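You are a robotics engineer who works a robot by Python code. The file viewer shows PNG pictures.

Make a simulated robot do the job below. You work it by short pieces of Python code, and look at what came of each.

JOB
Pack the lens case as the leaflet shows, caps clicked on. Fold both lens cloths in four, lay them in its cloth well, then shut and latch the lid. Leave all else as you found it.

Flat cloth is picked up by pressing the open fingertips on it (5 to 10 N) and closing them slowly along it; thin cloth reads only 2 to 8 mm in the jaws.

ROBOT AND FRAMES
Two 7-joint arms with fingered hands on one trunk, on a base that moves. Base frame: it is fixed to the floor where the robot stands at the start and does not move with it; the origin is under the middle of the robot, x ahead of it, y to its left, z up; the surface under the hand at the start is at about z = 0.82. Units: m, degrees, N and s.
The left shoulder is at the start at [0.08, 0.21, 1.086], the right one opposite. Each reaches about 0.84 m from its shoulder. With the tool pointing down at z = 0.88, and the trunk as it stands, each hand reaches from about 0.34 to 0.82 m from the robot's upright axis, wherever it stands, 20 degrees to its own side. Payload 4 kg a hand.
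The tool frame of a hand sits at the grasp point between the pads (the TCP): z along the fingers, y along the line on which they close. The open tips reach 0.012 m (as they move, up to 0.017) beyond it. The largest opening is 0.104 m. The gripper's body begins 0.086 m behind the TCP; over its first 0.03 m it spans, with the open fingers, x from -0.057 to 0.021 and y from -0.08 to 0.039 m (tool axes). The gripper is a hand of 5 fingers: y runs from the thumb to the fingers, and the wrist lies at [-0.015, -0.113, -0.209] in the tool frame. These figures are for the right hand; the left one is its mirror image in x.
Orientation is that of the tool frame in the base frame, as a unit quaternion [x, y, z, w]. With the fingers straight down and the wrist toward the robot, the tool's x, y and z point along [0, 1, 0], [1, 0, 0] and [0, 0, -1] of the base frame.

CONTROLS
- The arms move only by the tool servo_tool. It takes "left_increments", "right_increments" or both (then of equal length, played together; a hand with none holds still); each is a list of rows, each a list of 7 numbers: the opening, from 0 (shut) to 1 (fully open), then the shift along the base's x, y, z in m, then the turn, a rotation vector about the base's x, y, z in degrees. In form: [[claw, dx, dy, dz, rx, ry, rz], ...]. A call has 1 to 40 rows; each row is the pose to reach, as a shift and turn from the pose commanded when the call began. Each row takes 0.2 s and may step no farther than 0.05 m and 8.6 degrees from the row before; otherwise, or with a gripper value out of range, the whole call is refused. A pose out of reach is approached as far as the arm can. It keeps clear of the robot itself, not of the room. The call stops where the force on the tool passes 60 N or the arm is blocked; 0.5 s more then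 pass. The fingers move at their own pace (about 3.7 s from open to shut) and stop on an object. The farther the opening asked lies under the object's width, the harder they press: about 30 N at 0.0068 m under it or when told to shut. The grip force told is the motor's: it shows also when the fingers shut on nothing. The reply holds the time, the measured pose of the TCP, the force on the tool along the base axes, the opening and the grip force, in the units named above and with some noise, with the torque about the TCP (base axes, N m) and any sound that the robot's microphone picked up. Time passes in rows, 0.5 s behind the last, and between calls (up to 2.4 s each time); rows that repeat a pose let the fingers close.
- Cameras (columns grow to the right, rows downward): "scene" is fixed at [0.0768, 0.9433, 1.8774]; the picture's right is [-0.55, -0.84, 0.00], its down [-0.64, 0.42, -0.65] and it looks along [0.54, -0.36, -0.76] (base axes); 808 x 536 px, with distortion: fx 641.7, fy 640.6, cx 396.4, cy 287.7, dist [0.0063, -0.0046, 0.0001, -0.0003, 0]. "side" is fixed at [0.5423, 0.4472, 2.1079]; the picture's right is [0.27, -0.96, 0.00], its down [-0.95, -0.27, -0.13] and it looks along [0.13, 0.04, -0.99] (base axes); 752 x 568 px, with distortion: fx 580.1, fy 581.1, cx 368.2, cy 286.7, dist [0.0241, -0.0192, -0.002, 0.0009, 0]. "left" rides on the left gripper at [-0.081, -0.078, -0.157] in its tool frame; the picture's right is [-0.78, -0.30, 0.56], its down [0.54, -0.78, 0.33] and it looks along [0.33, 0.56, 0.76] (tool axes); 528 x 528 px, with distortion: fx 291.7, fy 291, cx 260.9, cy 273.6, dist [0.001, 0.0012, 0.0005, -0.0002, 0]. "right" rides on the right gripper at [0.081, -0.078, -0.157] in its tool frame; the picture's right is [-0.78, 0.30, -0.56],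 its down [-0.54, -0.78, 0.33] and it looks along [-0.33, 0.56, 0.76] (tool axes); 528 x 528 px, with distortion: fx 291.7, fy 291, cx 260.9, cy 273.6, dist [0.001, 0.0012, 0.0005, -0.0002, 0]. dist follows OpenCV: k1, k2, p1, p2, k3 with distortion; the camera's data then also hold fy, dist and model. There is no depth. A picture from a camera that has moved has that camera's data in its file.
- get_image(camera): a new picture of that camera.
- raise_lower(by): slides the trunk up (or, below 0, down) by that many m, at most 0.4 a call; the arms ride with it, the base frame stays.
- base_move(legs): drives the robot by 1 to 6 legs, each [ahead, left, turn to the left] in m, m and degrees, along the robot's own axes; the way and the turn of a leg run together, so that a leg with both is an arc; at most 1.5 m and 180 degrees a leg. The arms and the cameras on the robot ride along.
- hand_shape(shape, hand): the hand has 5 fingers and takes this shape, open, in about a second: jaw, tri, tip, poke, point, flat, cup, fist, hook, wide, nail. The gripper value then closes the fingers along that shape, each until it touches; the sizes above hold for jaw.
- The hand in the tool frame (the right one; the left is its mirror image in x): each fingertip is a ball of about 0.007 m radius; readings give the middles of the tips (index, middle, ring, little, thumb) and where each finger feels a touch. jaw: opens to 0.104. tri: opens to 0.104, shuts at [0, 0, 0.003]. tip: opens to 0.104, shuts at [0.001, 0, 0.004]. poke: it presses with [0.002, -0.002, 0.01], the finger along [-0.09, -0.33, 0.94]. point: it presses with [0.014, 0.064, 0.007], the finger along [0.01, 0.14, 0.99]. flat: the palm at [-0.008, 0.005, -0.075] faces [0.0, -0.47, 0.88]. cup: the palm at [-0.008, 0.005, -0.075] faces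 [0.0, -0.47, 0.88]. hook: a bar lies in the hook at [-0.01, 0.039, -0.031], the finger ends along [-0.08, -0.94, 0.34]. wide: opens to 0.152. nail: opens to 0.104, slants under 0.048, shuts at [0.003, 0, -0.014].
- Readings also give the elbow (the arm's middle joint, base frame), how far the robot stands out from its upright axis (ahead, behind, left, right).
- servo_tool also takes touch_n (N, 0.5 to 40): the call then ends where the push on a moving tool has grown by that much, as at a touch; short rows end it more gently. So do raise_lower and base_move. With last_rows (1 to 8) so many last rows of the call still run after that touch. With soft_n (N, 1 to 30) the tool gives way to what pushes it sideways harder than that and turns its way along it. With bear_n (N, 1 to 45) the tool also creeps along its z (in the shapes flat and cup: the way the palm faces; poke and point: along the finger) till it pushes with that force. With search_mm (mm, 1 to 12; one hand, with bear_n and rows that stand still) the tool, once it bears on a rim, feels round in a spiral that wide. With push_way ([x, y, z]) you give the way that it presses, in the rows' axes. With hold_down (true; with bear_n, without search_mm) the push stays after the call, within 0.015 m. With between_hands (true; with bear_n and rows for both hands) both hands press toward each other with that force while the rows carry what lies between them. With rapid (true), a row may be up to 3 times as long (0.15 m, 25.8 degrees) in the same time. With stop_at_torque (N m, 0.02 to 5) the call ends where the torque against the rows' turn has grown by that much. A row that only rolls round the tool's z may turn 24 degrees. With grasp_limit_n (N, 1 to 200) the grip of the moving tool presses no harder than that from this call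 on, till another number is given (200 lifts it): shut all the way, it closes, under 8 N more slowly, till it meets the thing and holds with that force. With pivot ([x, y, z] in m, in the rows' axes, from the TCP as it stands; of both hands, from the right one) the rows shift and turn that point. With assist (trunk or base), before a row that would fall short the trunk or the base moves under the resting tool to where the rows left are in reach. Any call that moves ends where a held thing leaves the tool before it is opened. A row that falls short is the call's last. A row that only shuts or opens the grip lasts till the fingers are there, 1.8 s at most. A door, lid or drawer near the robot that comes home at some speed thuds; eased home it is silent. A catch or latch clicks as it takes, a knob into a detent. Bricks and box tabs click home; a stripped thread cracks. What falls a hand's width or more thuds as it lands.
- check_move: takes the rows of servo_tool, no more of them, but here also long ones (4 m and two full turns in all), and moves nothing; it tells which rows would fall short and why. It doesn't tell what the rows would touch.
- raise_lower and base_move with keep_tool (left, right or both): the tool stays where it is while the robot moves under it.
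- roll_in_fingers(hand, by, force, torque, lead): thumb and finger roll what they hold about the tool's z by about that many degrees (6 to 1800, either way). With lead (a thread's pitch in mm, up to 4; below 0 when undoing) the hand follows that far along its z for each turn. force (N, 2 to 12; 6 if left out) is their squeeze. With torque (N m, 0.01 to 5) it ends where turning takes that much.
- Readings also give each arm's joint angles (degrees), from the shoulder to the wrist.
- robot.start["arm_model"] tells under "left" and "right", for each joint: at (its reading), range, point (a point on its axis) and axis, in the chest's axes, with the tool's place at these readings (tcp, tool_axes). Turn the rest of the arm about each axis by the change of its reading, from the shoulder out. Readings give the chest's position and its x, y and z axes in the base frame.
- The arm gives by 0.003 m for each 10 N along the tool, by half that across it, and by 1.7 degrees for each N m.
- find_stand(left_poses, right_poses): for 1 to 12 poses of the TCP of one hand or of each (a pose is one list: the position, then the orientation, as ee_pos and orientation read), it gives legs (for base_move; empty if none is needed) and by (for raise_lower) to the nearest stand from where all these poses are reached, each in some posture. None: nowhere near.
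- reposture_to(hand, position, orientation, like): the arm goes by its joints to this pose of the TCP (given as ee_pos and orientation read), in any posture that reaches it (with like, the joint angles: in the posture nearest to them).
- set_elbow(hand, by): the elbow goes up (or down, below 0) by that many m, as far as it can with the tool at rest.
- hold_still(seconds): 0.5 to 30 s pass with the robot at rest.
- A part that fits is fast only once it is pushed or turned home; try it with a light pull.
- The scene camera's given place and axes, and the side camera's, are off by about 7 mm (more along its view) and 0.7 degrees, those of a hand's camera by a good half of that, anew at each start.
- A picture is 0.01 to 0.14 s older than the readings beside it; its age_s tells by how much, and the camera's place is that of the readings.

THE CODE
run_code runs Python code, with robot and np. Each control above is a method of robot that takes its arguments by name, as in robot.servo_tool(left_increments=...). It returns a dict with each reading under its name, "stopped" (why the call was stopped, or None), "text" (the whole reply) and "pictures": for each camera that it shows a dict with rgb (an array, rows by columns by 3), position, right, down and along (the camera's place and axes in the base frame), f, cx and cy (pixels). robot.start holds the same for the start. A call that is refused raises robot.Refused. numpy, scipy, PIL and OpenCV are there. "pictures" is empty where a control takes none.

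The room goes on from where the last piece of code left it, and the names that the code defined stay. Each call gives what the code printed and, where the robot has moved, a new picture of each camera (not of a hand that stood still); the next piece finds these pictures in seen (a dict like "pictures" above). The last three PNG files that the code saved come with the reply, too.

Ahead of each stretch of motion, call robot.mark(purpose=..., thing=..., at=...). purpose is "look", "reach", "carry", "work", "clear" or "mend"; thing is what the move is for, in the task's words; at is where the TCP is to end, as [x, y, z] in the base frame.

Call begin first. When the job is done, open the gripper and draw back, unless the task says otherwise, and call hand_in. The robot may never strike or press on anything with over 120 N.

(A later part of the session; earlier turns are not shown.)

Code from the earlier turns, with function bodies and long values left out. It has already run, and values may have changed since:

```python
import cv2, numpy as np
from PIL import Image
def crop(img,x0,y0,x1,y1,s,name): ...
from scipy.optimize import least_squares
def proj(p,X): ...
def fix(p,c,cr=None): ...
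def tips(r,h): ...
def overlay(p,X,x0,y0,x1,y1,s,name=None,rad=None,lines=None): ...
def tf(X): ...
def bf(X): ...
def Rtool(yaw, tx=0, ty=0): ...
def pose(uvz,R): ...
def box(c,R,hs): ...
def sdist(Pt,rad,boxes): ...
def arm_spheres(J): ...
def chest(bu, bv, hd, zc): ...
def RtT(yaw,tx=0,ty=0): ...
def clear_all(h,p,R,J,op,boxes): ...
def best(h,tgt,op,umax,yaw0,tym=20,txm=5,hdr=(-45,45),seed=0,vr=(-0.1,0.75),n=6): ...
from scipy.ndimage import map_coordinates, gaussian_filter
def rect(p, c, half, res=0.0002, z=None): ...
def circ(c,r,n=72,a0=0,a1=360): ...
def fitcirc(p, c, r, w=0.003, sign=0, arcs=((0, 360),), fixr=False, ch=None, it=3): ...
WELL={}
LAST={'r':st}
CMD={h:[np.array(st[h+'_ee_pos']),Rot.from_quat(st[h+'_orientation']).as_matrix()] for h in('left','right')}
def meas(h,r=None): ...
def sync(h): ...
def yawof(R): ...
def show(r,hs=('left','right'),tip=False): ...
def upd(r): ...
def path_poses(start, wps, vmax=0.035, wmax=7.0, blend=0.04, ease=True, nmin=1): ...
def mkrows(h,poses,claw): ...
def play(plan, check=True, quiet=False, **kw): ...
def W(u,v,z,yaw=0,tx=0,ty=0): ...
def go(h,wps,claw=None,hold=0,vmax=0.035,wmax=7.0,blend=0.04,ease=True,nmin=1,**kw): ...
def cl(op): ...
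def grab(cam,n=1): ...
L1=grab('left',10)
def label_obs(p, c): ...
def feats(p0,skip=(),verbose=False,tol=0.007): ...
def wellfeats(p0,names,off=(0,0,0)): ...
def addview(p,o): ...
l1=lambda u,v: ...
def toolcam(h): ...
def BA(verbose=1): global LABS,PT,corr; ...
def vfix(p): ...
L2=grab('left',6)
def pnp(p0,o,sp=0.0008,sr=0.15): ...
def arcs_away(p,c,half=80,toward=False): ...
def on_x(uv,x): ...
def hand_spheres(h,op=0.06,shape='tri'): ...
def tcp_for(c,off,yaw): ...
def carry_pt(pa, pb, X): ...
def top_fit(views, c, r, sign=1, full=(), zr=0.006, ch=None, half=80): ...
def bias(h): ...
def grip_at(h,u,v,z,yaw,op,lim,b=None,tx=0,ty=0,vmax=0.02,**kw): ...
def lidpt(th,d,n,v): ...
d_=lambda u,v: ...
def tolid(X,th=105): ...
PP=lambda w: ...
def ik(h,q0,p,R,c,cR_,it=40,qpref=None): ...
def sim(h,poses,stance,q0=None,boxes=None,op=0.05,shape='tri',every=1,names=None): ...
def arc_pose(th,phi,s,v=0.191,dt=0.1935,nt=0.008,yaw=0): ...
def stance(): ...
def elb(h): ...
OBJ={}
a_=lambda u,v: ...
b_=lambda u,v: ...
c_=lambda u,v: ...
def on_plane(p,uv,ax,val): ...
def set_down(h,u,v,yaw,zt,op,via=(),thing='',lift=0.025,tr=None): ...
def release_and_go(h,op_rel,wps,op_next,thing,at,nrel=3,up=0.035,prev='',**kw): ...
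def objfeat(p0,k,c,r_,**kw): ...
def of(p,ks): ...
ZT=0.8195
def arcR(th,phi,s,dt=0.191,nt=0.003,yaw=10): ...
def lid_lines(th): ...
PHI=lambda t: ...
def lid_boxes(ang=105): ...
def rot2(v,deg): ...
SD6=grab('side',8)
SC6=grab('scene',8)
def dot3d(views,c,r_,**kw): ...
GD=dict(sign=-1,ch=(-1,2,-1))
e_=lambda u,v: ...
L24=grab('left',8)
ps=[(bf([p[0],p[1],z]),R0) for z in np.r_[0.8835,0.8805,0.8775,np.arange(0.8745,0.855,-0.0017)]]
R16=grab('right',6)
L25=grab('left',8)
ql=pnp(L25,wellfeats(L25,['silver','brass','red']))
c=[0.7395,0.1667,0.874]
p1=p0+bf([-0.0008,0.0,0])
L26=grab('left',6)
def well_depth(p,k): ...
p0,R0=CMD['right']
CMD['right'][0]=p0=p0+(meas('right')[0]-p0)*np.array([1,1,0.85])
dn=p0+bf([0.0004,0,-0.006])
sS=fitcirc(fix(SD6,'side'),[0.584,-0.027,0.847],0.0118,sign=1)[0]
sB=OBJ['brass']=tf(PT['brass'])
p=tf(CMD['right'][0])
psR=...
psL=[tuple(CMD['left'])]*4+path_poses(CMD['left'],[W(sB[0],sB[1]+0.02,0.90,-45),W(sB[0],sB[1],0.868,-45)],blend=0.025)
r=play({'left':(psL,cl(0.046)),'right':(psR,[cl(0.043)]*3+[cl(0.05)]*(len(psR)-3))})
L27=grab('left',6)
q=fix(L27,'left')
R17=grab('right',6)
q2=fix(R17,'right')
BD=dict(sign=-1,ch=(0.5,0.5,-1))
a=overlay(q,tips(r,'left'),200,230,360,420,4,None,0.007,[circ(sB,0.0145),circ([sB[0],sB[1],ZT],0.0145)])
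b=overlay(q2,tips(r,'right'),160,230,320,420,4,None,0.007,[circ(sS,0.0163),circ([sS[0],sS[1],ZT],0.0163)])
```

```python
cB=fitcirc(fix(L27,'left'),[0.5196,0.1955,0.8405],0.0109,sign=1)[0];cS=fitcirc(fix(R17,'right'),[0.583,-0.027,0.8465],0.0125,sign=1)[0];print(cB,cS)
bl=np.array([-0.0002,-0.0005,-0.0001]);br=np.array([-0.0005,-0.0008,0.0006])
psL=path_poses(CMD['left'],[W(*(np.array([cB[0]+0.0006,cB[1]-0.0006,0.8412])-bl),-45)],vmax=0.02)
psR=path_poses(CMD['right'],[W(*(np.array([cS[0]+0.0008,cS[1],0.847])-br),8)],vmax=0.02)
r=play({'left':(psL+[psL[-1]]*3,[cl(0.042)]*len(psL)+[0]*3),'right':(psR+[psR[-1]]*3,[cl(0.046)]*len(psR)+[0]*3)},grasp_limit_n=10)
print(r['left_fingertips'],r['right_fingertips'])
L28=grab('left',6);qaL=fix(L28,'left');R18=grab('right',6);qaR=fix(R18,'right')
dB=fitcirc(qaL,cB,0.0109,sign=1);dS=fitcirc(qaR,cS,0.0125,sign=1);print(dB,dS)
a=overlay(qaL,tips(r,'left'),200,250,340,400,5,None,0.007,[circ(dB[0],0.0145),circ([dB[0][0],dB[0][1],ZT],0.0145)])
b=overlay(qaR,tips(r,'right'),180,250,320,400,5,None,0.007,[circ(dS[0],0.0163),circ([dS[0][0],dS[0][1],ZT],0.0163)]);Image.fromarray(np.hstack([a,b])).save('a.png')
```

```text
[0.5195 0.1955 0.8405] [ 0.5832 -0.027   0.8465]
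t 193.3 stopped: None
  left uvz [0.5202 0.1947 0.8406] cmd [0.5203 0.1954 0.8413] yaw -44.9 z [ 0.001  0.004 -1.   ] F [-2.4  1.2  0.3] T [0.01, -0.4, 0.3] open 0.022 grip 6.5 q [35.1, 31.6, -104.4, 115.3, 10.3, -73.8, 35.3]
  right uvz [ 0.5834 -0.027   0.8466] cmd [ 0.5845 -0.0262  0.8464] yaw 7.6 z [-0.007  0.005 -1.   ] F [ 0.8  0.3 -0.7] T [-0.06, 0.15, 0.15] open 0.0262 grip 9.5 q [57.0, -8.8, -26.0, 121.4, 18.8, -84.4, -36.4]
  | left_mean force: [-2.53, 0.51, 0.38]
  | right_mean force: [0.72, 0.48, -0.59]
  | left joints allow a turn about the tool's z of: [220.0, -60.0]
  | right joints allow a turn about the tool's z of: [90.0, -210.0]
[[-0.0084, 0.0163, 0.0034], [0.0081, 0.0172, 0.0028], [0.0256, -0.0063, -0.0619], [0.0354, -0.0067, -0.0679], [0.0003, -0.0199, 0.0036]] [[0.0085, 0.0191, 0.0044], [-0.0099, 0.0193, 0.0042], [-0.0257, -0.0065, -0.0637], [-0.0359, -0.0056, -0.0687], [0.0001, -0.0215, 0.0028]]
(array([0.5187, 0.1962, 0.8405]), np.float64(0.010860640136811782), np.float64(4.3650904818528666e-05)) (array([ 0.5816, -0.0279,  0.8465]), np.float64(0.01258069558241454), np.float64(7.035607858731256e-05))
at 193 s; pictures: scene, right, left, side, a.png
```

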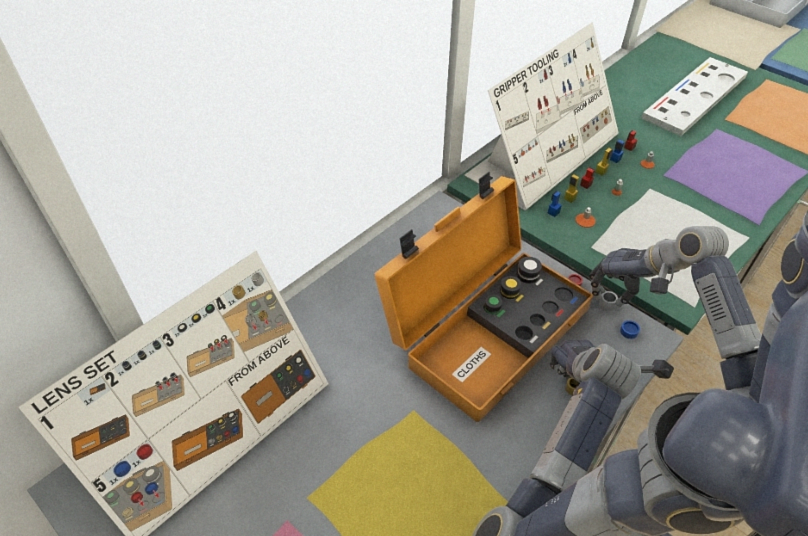

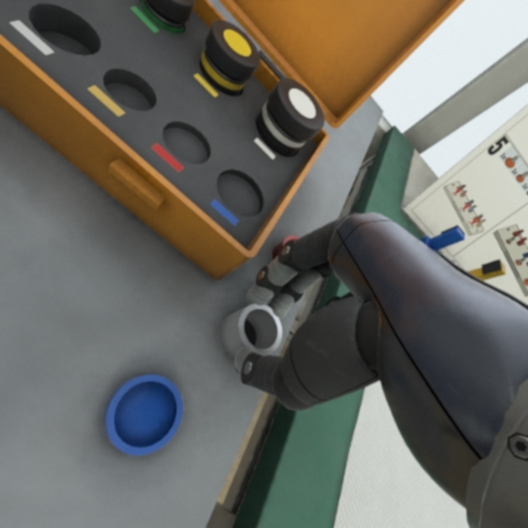

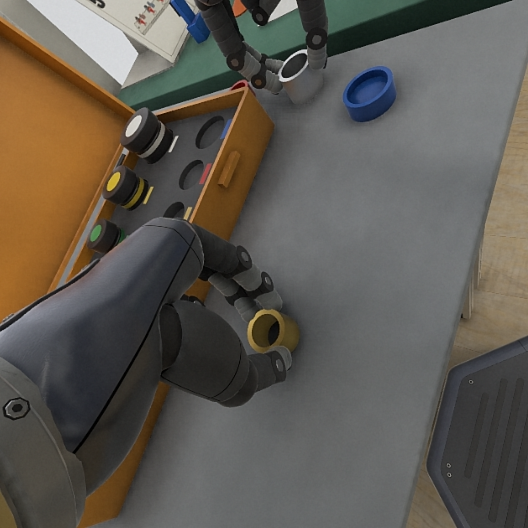

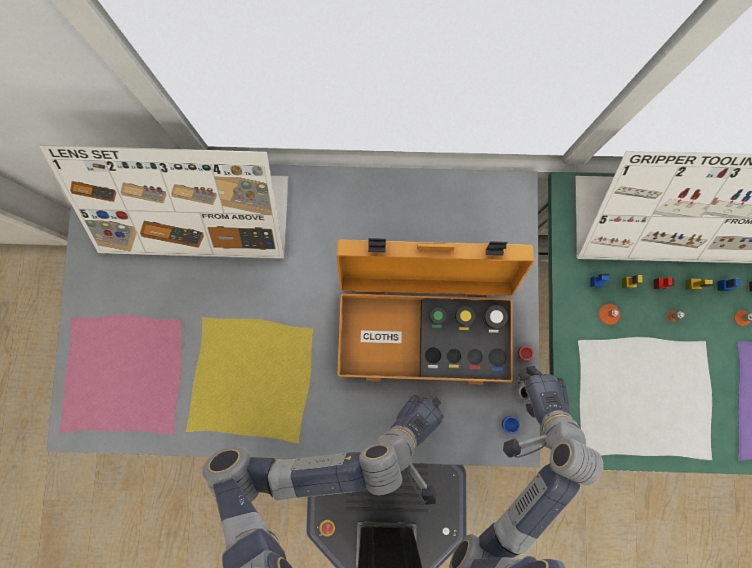

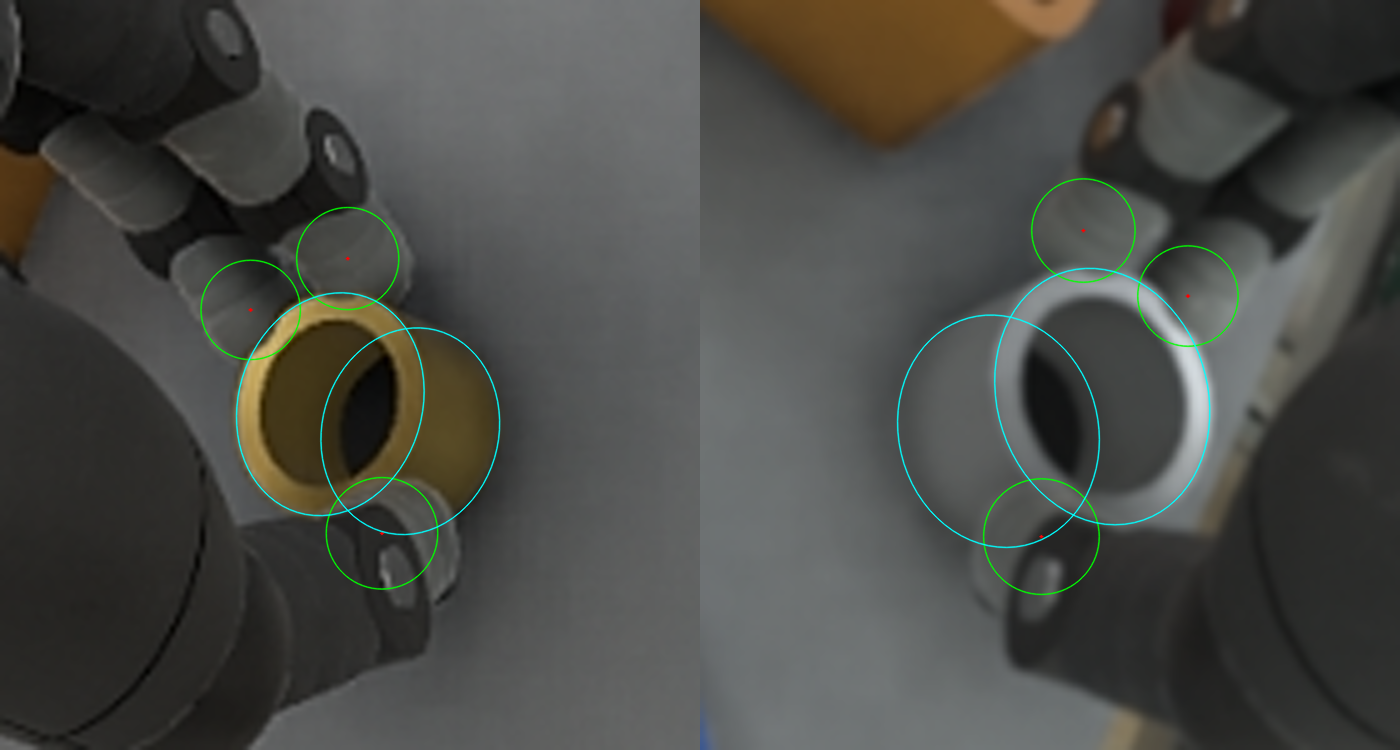

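```python
offB=tf(CMD['left'][0])[:2]-dB[0][:2];w=WELL['brass'][0];t=w[:2]+offB
p=tf(CMD['left'][0]);pr=tf(CMD['right'][0])
robot.mark(purpose='carry',thing='brass ring to its well',at=list(bf([t[0],t[1],0.863])))
psL=path_poses(CMD['left'],[W(p[0],p[1],0.905,-45),W(t[0]-0.004,t[1],0.905,-45),W(t[0],t[1],0.88,-45)],blend=0.02)
psR=path_poses(CMD['right'],[W(pr[0],pr[1]-0.008,0.91,8)],vmax=0.02)
r=play({'left':(psL,0),'right':(psR,0)})
L29=grab('left',6)
o=wellfeats(L29,['red','blue']);o.update(feats(L29));print(o.keys());qb=pnp(L29,o)
c=carry_pt(qaL,qb,dB[0]);f=fitcirc(qb,c,0.0109,sign=1);print('pred',c,'fit',f,'well',w)
overlay(qb,None,180,230,380,420,6,'a.png',0.007,[circ(f[0],0.0145),circ(f[0]-[0,0,0.021],0.0145),circ(*WELL['brass'])]);
```

```text
t 195.6 stopped: None
  left uvz [0.6553 0.1274 0.8787] cmd [0.6559 0.1277 0.88  ] yaw -44.9 z [ 0.     0.006 -1.   ] F [-1.8  0.5 -0.2] T [0.04, -0.31, 0.22] open 0.0213 grip 7.0 q [4.2, 47.8, -70.7, 88.7, 29.1, -70.3, 27.2]
  right uvz [ 0.5836 -0.0356  0.9105] cmd [ 0.5845 -0.0342  0.91  ] yaw 7.6 z [-0.007  0.005 -1.   ] F [ 0.4  0.6 -2.9] T [-0.04, -0.21, -0.14] open 0.0251 grip 9.8 q [56.1, 2.9, -26.3, 127.5, 22.7, -98.5, -26.9]
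  | left joints allow a turn about the tool's z of: [130.0, -150.0]
  | right joints allow a turn about the tool's z of: [70.0, -210.0]
dict_keys(['w_red', 'w_blue', 'lab_blue', 'lab_brass', 'lab_red', 'lab_silver', 'lab_white'])
pnp 7 [ 0.3 -0.3  0.8] [ 0.09 -0.04  0.02] cost 4.7
pred [0.654  0.1286 0.8778] fit (array([0.6538, 0.1285, 0.8778]), np.float64(0.010848026232465722), np.float64(3.7761981275608424e-05)) well [0.6542 0.1286 0.8522]
at 196 s; pictures: scene, right, left, side, a.png
```

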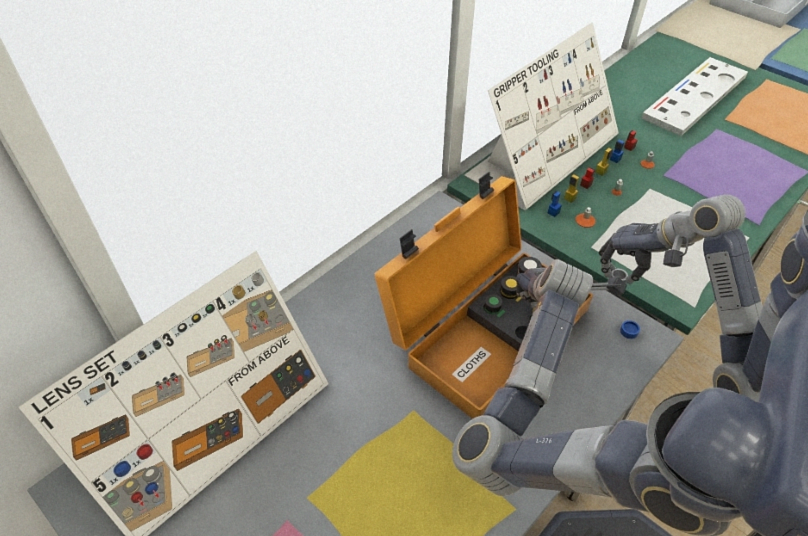

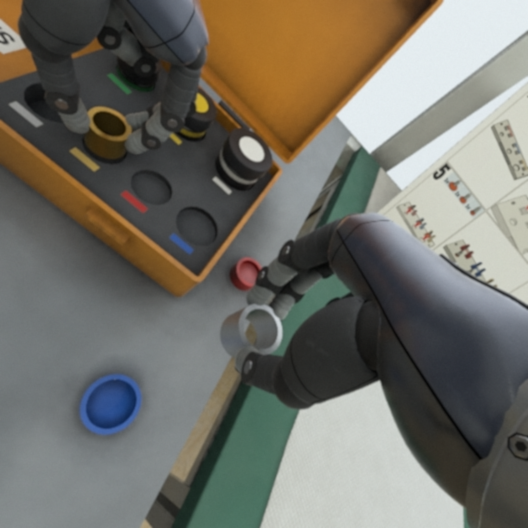

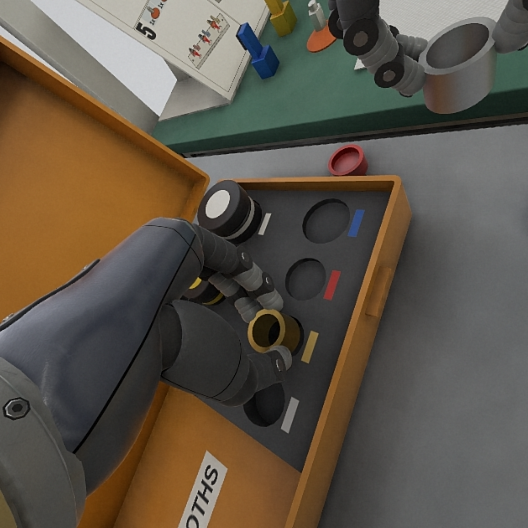

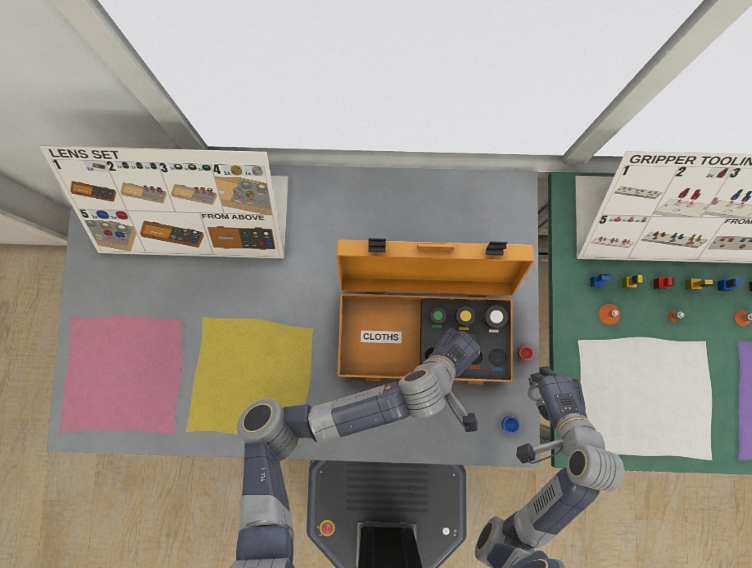

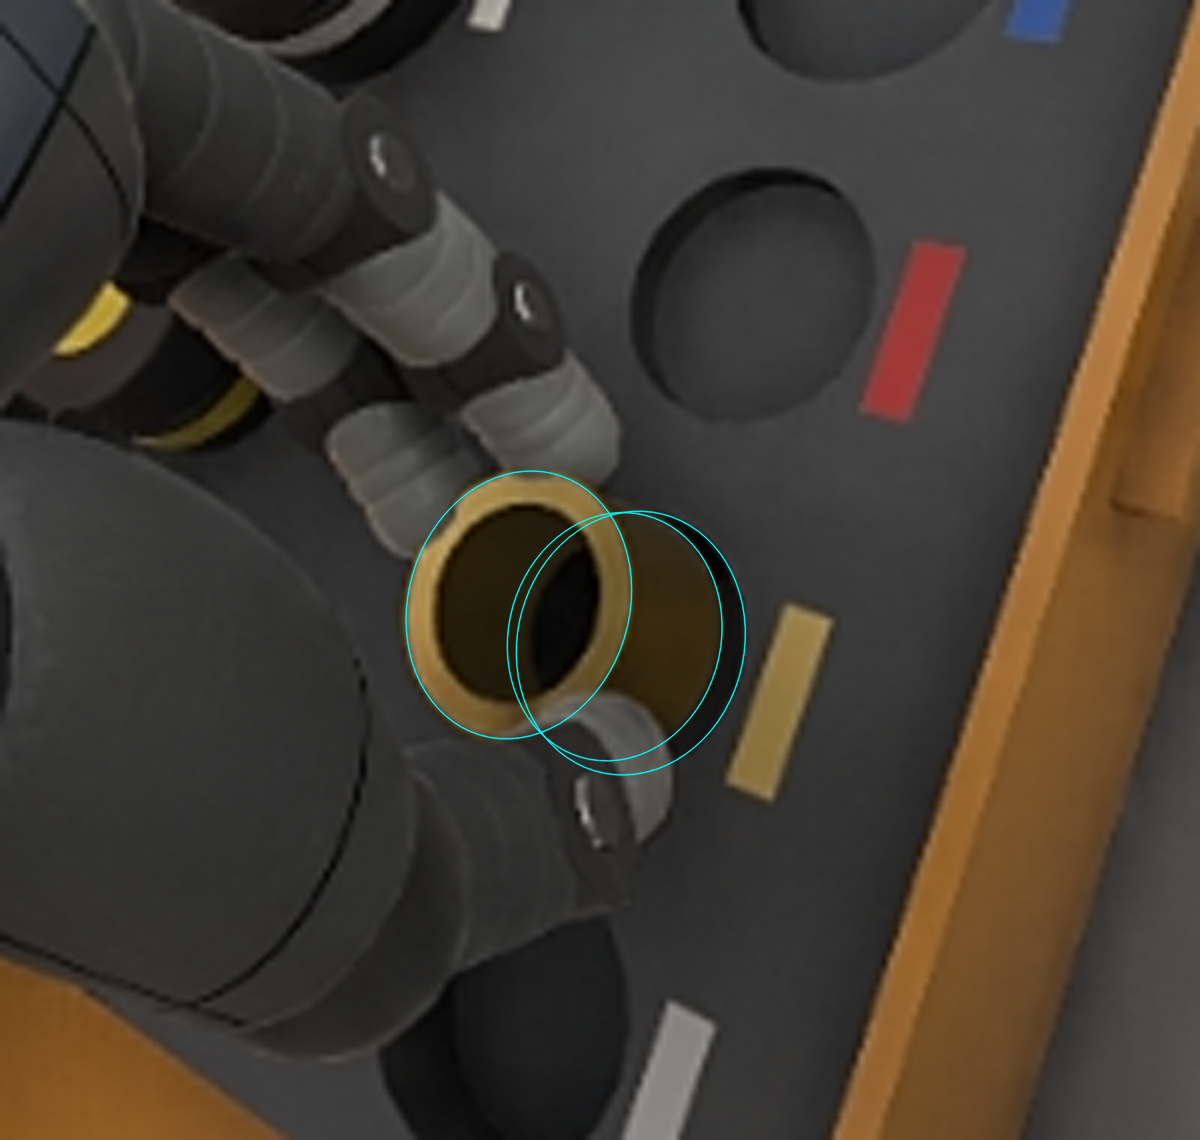

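```python
pl=grab('left',3);ps=grab('side',2);pr=grab('right',2)
crop(pl['rgb'],100,100,450,450,2.5,'a.png')
crop(ps['rgb'],300,50,752,400,2.2,'b.png')
crop(pr['rgb'],0,0,528,528,1.5,'c.png')
show(LAST['r'])
```

```text
t 195.6 stopped: None
  left uvz [0.6553 0.1274 0.8787] cmd [0.6559 0.1277 0.88  ] yaw -44.9 z [ 0.     0.006 -1.   ] F [-1.8  0.5 -0.2] T [0.04, -0.31, 0.22] open 0.0213 grip 7.0 q [4.2, 47.8, -70.7, 88.7, 29.1, -70.3, 27.2]
  right uvz [ 0.5836 -0.0356  0.9105] cmd [ 0.5845 -0.0342  0.91  ] yaw 7.6 z [-0.007  0.005 -1.   ] F [ 0.4  0.6 -2.9] T [-0.04, -0.21, -0.14] open 0.0251 grip 9.8 q [56.1, 2.9, -26.3, 127.5, 22.7, -98.5, -26.9]
  | left joints allow a turn about the tool's z of: [130.0, -150.0]
  | right joints allow a turn about the tool's z of: [70.0, -210.0]
at 196 s; pictures: a.png, b.png, c.png
```

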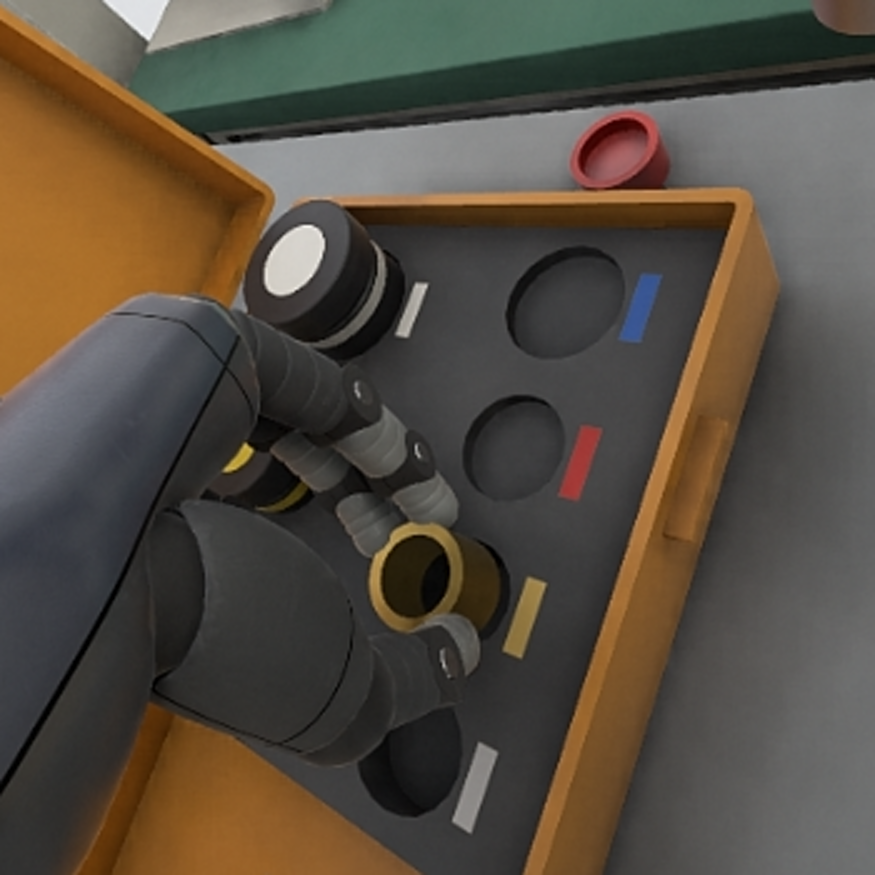

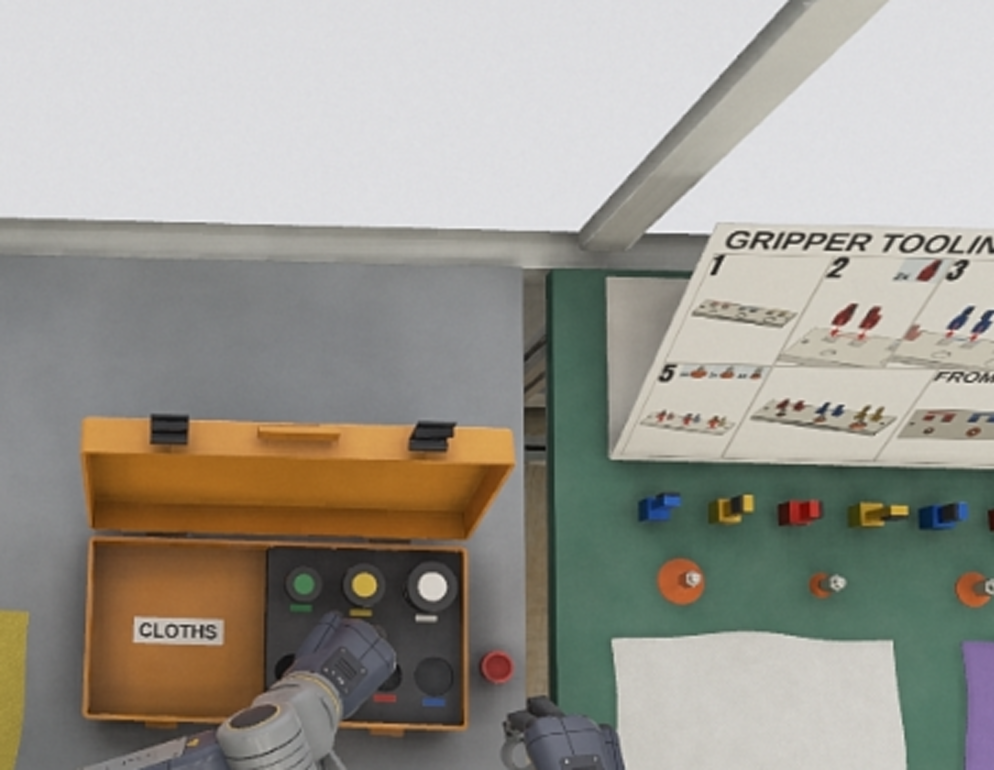

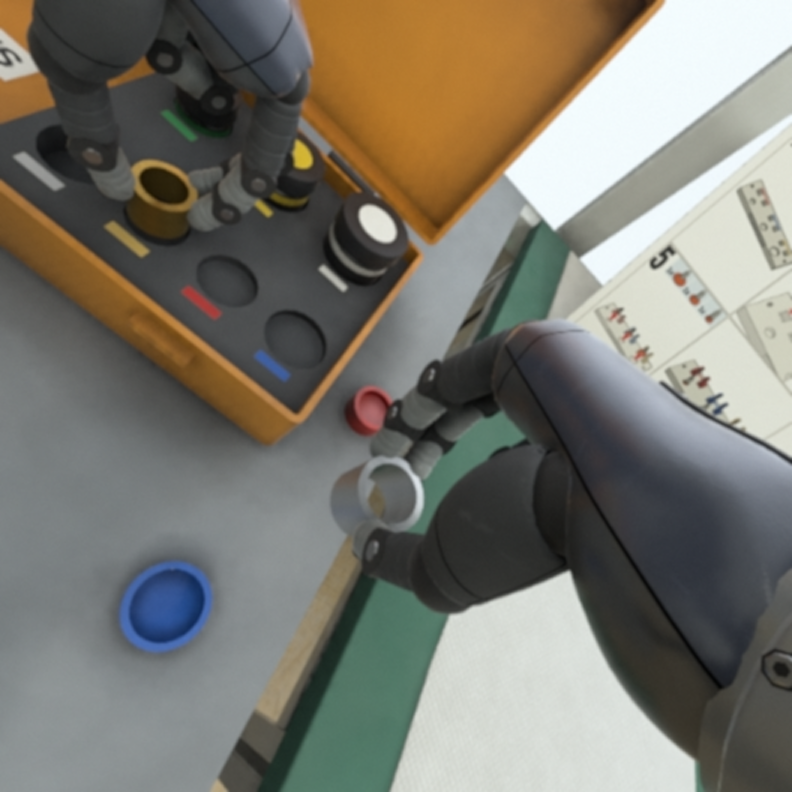

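```python
robot.mark(purpose='carry',thing='brass ring',at=list(bf([0.6563,0.1277,0.864])))
r=play({'left':([W(0.6563,0.1277,z,-45) for z in [0.877,0.874,0.871,0.868,0.866,0.8645,0.863]],0)},touch_n=6)
pl=grab('left',3);pr=grab('right',2)
crop(pl['rgb'],180,230,380,430,4,'a.png')
crop(pr['rgb'],20,40,220,240,4,'c.png')
```

```text
t 197.3 stopped: stopped in row 6 (left hand): the force on the tool changed by as much as was asked; the commanded pose now lies on the row's line, as far along as the tool got
  left uvz [0.6559 0.1272 0.8703] cmd [0.6559 0.1272 0.8703] yaw -44.9 z [ 0.003  0.003 -1.   ] F [-0.7  1.6  2.6] T [-0.06, -0.26, -0.07] open 0.0205 grip 9.7 q [4.6, 47.4, -71.8, 88.0, 28.7, -68.7, 27.5]
  | left joints allow a turn about the tool's z of: [120.0, -140.0]
  | stopped in row 6 (left hand): the force on the tool changed by as much as was asked; the commanded pose now lies on the row's line, as far along as the tool got
at 197 s; pictures: scene, left, side, a.png, c.png
```

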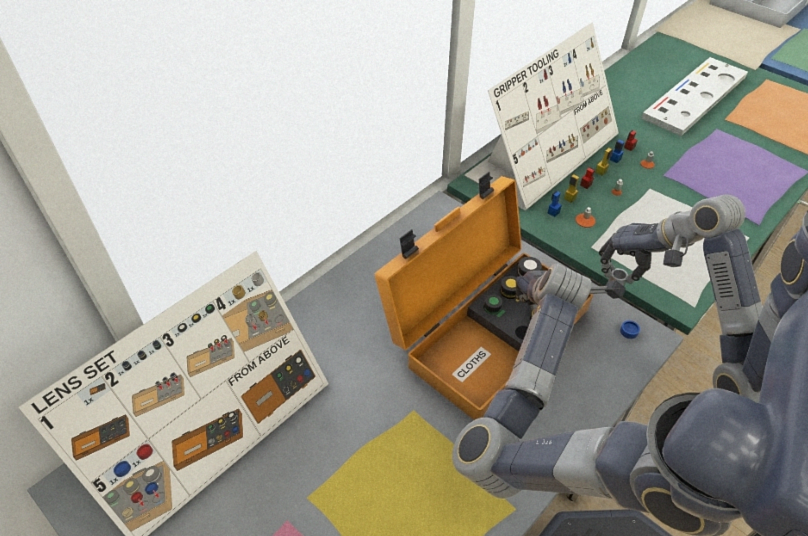

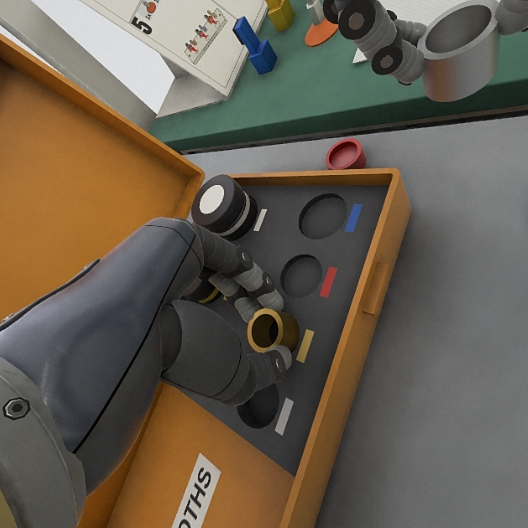

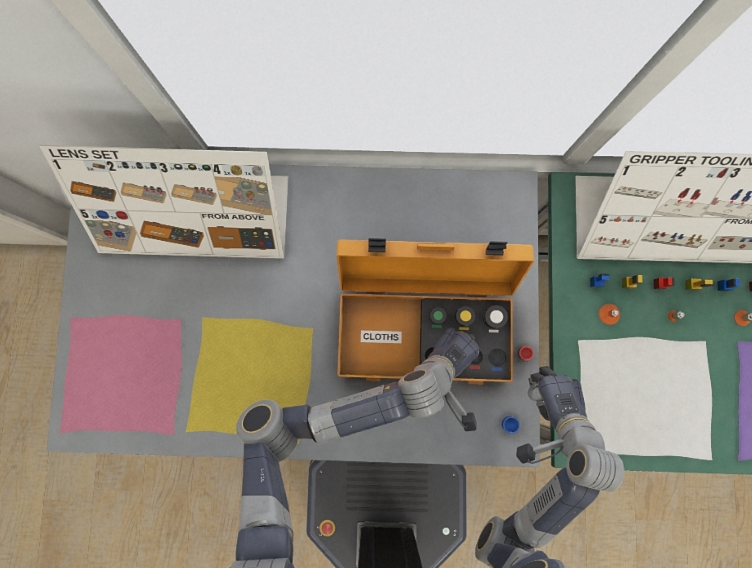

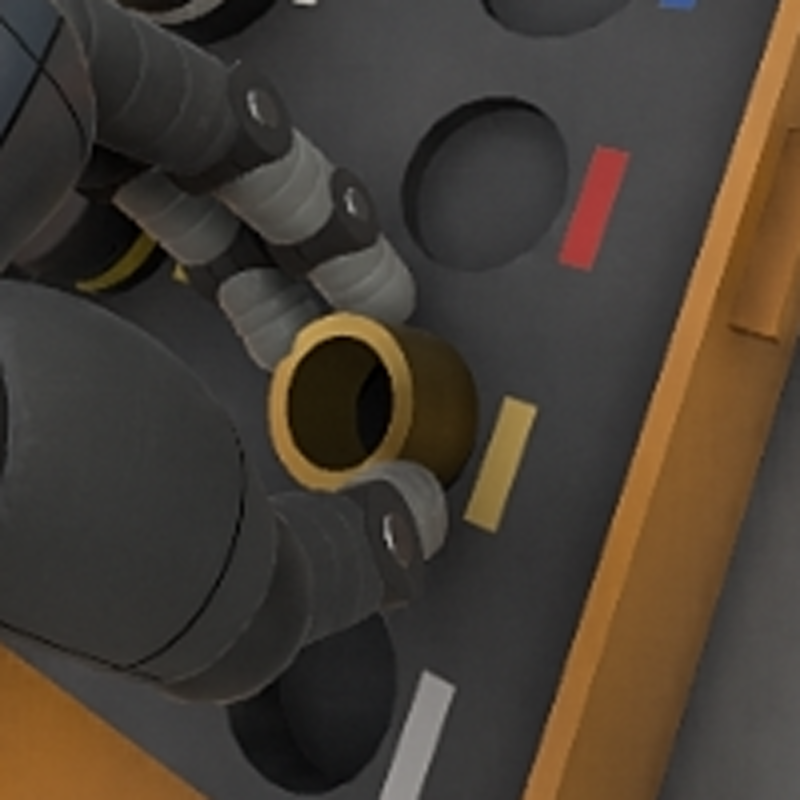

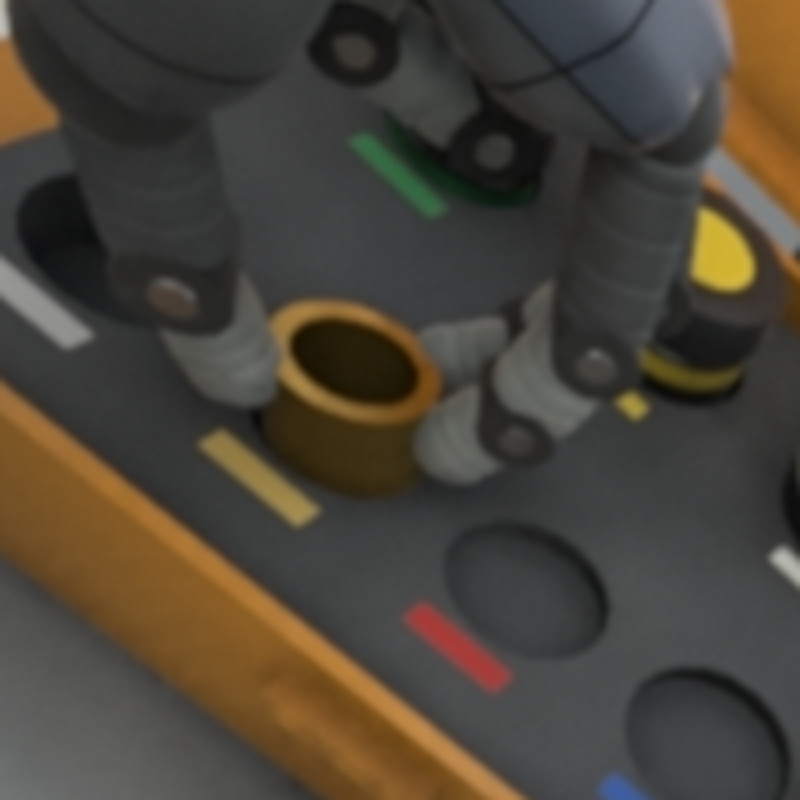

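```python
pl=grab('left',5);pr=grab('right',5)
ol=feats(pl,verbose=True);ol.update(wellfeats(pl,['red','blue']))
orr=feats(pr,verbose=True);orr.update(wellfeats(pr,['red','blue']))
ql=pnp(pl,ol);qr=pnp(pr,orr)
c,e=dot3d([ql,qr],(0.6542,0.1280,0.872),0.0105,sign=1,w=0.003)
print(c,e)
for q in (ql,qr): print(fitcirc(q,c,0.0105,sign=1,w=0.002))
Wc,Wr=WELL['brass']
for q,nm,box in((ql,'a.png',(230,290,320,380)),(qr,'c.png',(65,95,155,185))):
    overlay(q,None,*box,9,nm,lines=[circ(Wc,Wr),circ(c,0.0105),circ(c,0.0142)])
```

```text
left lab_blue [ 0.1 -0.1  0. ] 133
left lab_brass [0.2 0.3 0. ] 123
left lab_red [0.1 0.4 0. ] 128
left lab_silver [0.2 0.7 0. ] 126
left lab_white [ 0.6 -0.4  0. ] 127
left lab_yel [-0.9 -0.9  0. ] 175
right lab_blue [-0.  -0.1  0. ] 142
right lab_brass [-0.1 -0.7  0. ] 132
right lab_green [-0.4 -0.3  0. ] 136
right lab_red [-0.1 -0.1  0. ] 138
right lab_white [-0.3 -0.3  0. ] 142
right lab_yel [-2.4 -0.4  0. ] 107
pnp 8 [ 0.6 -0.7  0.8] [0.17 0.06 0.03] cost 30.9
pnp 7 [ 0.1 -0.3 -0.5] [ 0.03  0.01 -0.03] cost 7.7
[0.6541 0.1287 0.8712] [[-0.1, -0.0], [-0.1, 0.0]]
(array([0.6541, 0.1287, 0.8712]), np.float64(0.01069907363562226), np.float64(0.0002342714239035179))
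(array([0.6542, 0.1287, 0.8712]), np.float64(0.009958632413518766), np.float64(0.0003609155668068549))
at 197 s; pictures: a.png, c.png
```

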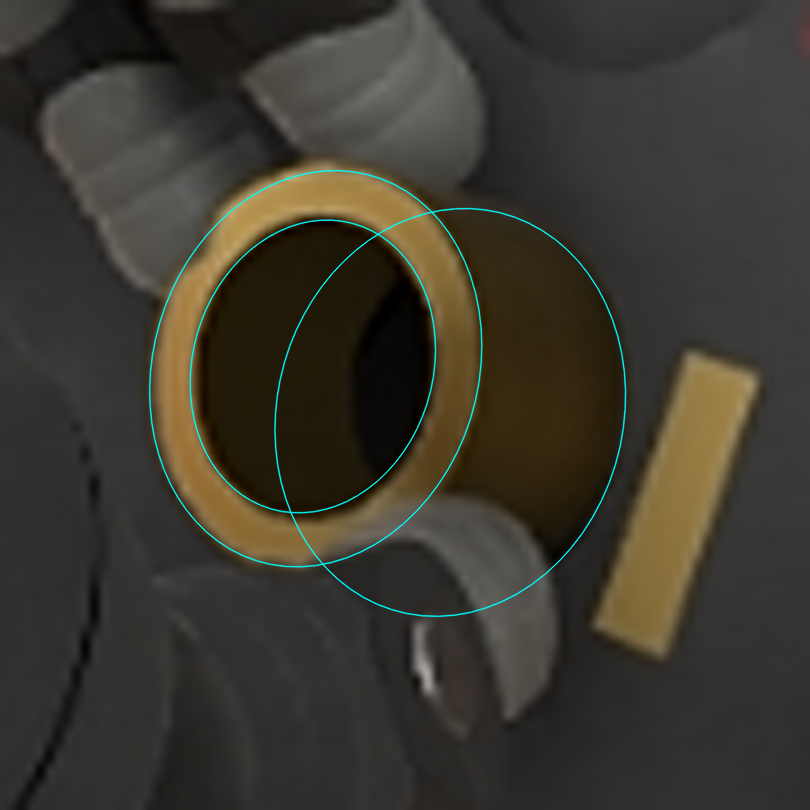

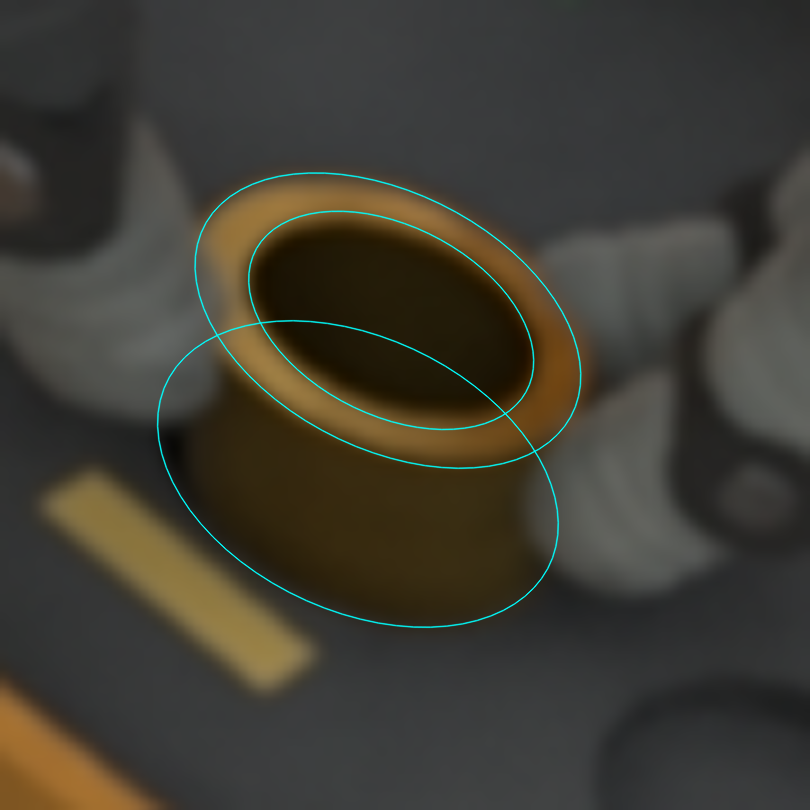

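```python
def circ3(c,n,r,N=72):
    n=np.array(n,float);n/=np.linalg.norm(n);a=np.cross([0,1,0],n);a/=np.linalg.norm(a);b=np.cross(n,a)
    t=np.radians(np.linspace(0,360,N));return np.array(c)+r*(np.outer(np.cos(t),a)+np.outer(np.sin(t),b))
def edge3(p,c,n,r,sign,ch=None,w=0.0025,N=90):
    img=p.get('f32',p['rgb']).astype(np.float32); img=img.mean(2) if ch is None else img@np.array(ch,np.float32)
    rr=r+np.linspace(-w,w,61)
    Pt=np.stack([circ3(c,n,x,N+1)[:-1] for x in rr],1)
    uv=proj(p,bf(Pt.reshape(-1,3)))
    I=map_coordinates(img,[uv[:,1],uv[:,0]],order=3,mode='nearest').reshape(N,61)
    G=np.gradient(gaussian_filter(I,(0.7,2.0),mode='nearest'),axis=1)*sign
    j=G.argmax(1);wt=np.clip(G.max(1)/np.percentile(G.max(1),50),0,1)*((j>0)&(j<60))
    return Pt[np.arange(N),j],wt
def fit3(views,c,r_edges,n=(0,0,1),it=4,fixz=False):
    # r_edges: list of (r,sign,ch)
    x=np.r_[c,n[0]/n[2],n[1]/n[2],[e[0] for e in r_edges for v in views]]
    for k in range(it):
        ob=[];i=0
        for (r0,sg,ch) in r_edges:
            for p in views:
                E,wt=edge3(p,x[:3],(x[3],x[4],1),x[5+i],sg,ch,w=0.0025 if k<2 else 0.0015)
                o=tf(p['position']);ob.append((o,E-o,wt,i,r0));i+=1
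        def res(x):
            nn=np.array([x[3],x[4],1]);out=[]
            for o,D,wt,i,r0 in ob:
                t=((x[:3]-o)@nn)/(D@nn);P=o+D*t[:,None]
                out.append(wt*(np.linalg.norm(P-x[:3],axis=1)-x[5+i]));out.append([0.3*(x[5+i]-r0)])
            if fixz: out.append([5*(x[2]-c[2])])
            return np.concatenate(out)
        s=least_squares(res,x,loss='cauchy',f_scale=0.0003,x_scale=[0.001]*3+[0.05]*2+[0.001]*(len(x)-5));x=s.x
    print('c',np.round(x[:3],4),'tilt u,v deg',np.round(np.degrees(np.arctan(x[3:5])),1),'r',np.round(x[5:]*1000,2),'res',round(np.median(np.abs(s.fun))*1000,3))
    return x[:3],np.array([x[3],x[4],1])/np.linalg.norm([x[3],x[4],1])
cB,nB=fit3([ql,qr],c,[(0.0105,1,None),(0.0142,-1,(1,0.5,-1.5))])
fit3([ql],cB,[(0.0105,1,None),(0.0142,-1,(1,0.5,-1.5))],fixz=True)
fit3([qr],cB,[(0.0105,1,None),(0.0142,-1,(1,0.5,-1.5))],fixz=True)
print('foot',cB-0.021*nB)
for q,nm,box in((ql,'a.png',(230,290,320,380)),(qr,'c.png',(65,95,155,185))):
    overlay(q,None,*box,9,nm,lines=[circ(Wc,Wr),bf(circ3(cB,nB,0.0105)),bf(circ3(cB,nB,0.0142)),bf(circ3(cB-0.021*nB,nB,0.0142))])
print(LAST['r']['left_fingertips']); print([l for l in LAST['r']['text'].split('\n') if 'touch' in l])
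```

```text
c [0.6541 0.1287 0.8714] tilt u,v deg [1.5 5.3] r [10.77 10.37 14.33 14.51] res 0.1
c [0.6539 0.1288 0.8714] tilt u,v deg [1.6 5.9] r [10.8  14.42] res 0.052
c [0.6542 0.1287 0.8714] tilt u,v deg [1.6 5.2] r [10.38 14.47] res 0.102
foot [0.6535 0.1268 0.8505]
[[-0.0099, 0.0158, 0.0038], [0.0081, 0.0172, 0.0028], [0.0245, -0.0045, -0.0652], [0.0362, -0.0043, -0.0703], [0.0003, -0.0199, 0.0036]]
['left_touch: [[-0.0074, 0.0109, 0.0052], [0.006, 0.0123, 0.0038], -, -, [0.0005, -0.0154, 0.0032]]', 'right_touch: [[0.0061, 0.0135, 0.0037], [-0.0064, 0.0144, 0.0038], -, -, [-0.0011, -0.0165, 0.0027]]']
at 197 s; pictures: a.png, c.png
```

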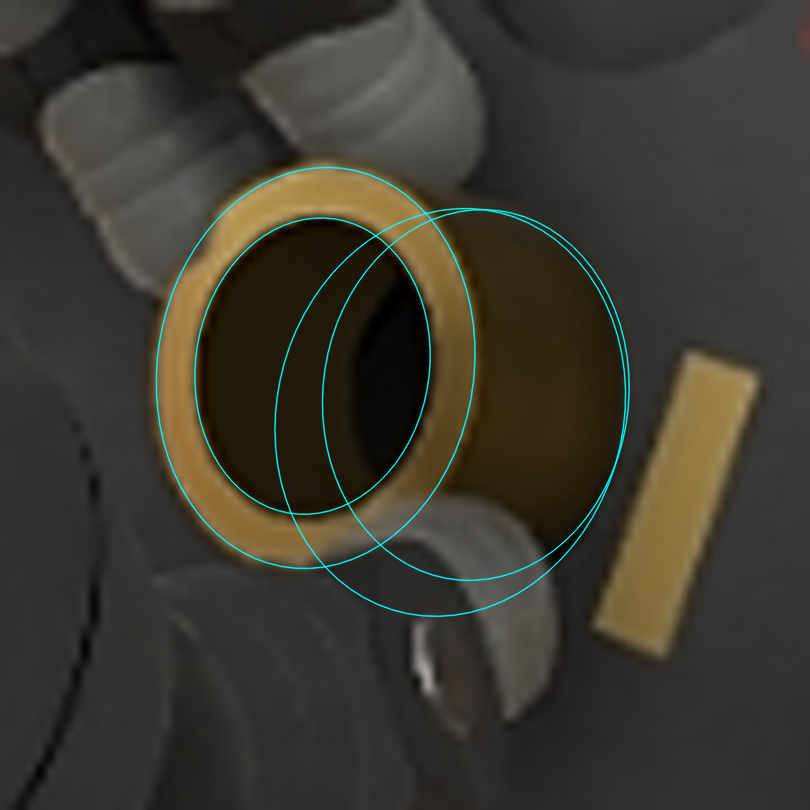

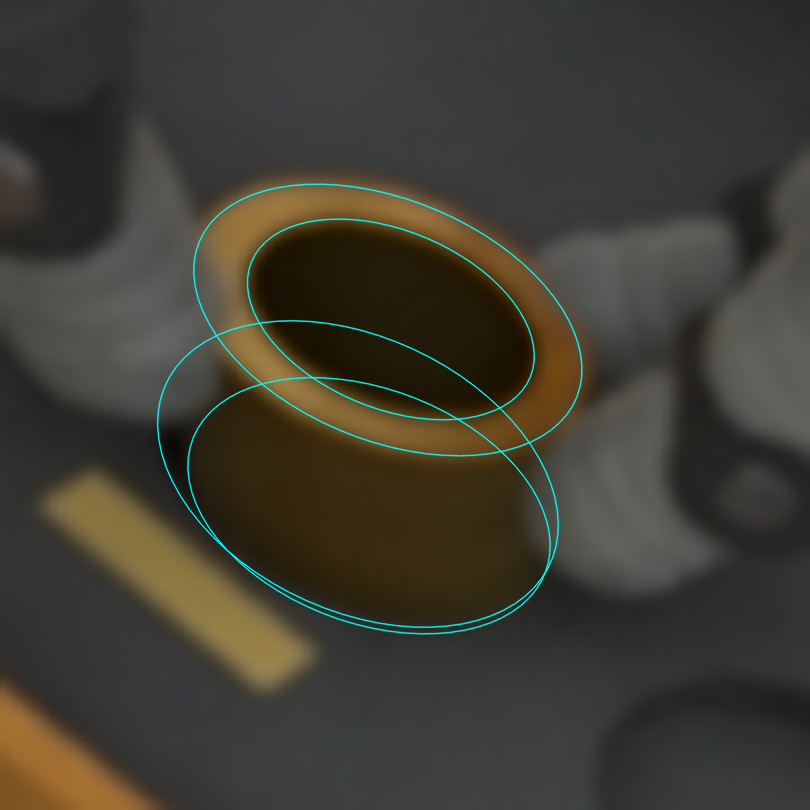

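```python
CMD['left']=list(W(0.6563,0.1277,0.8700,-45))
robot.mark(purpose='carry',thing='brass ring',at=list(bf([0.6569,0.1295,0.864])))
ps_=[W(0.6566,0.1287,0.8720,-45),W(0.6569,0.1297,0.8725,-45),W(0.6569,0.1297,0.8720,-45)]+[W(0.6569,0.1297,z,-45) for z in [0.870,0.868,0.8665,0.865,0.8638]]
r=play({'left':(ps_,0)},touch_n=8)
pl=grab('left',3);pr=grab('right',3)
ql=fix(pl,'left');qr=fix(pr,'right')
crop(pl['rgb'],180,230,380,430,4,'a.png')
crop(pr['rgb'],20,40,220,240,4,'c.png')
```

```text
t 199.4 stopped: None
  left uvz [0.6565 0.1283 0.8647] cmd [0.6569 0.1297 0.8638] yaw -44.9 z [ 0.004  0.001 -1.   ] F [-0.6  0.9  3.3] T [-0.14, -0.14, 0.19] open 0.0201 grip 10.4 q [5.1, 46.6, -72.1, 87.7, 28.3, -67.7, 27.0]
  | left joints allow a turn about the tool's z of: [120.0, -140.0]
at 199 s; pictures: scene, left, side, a.png, c.png
```

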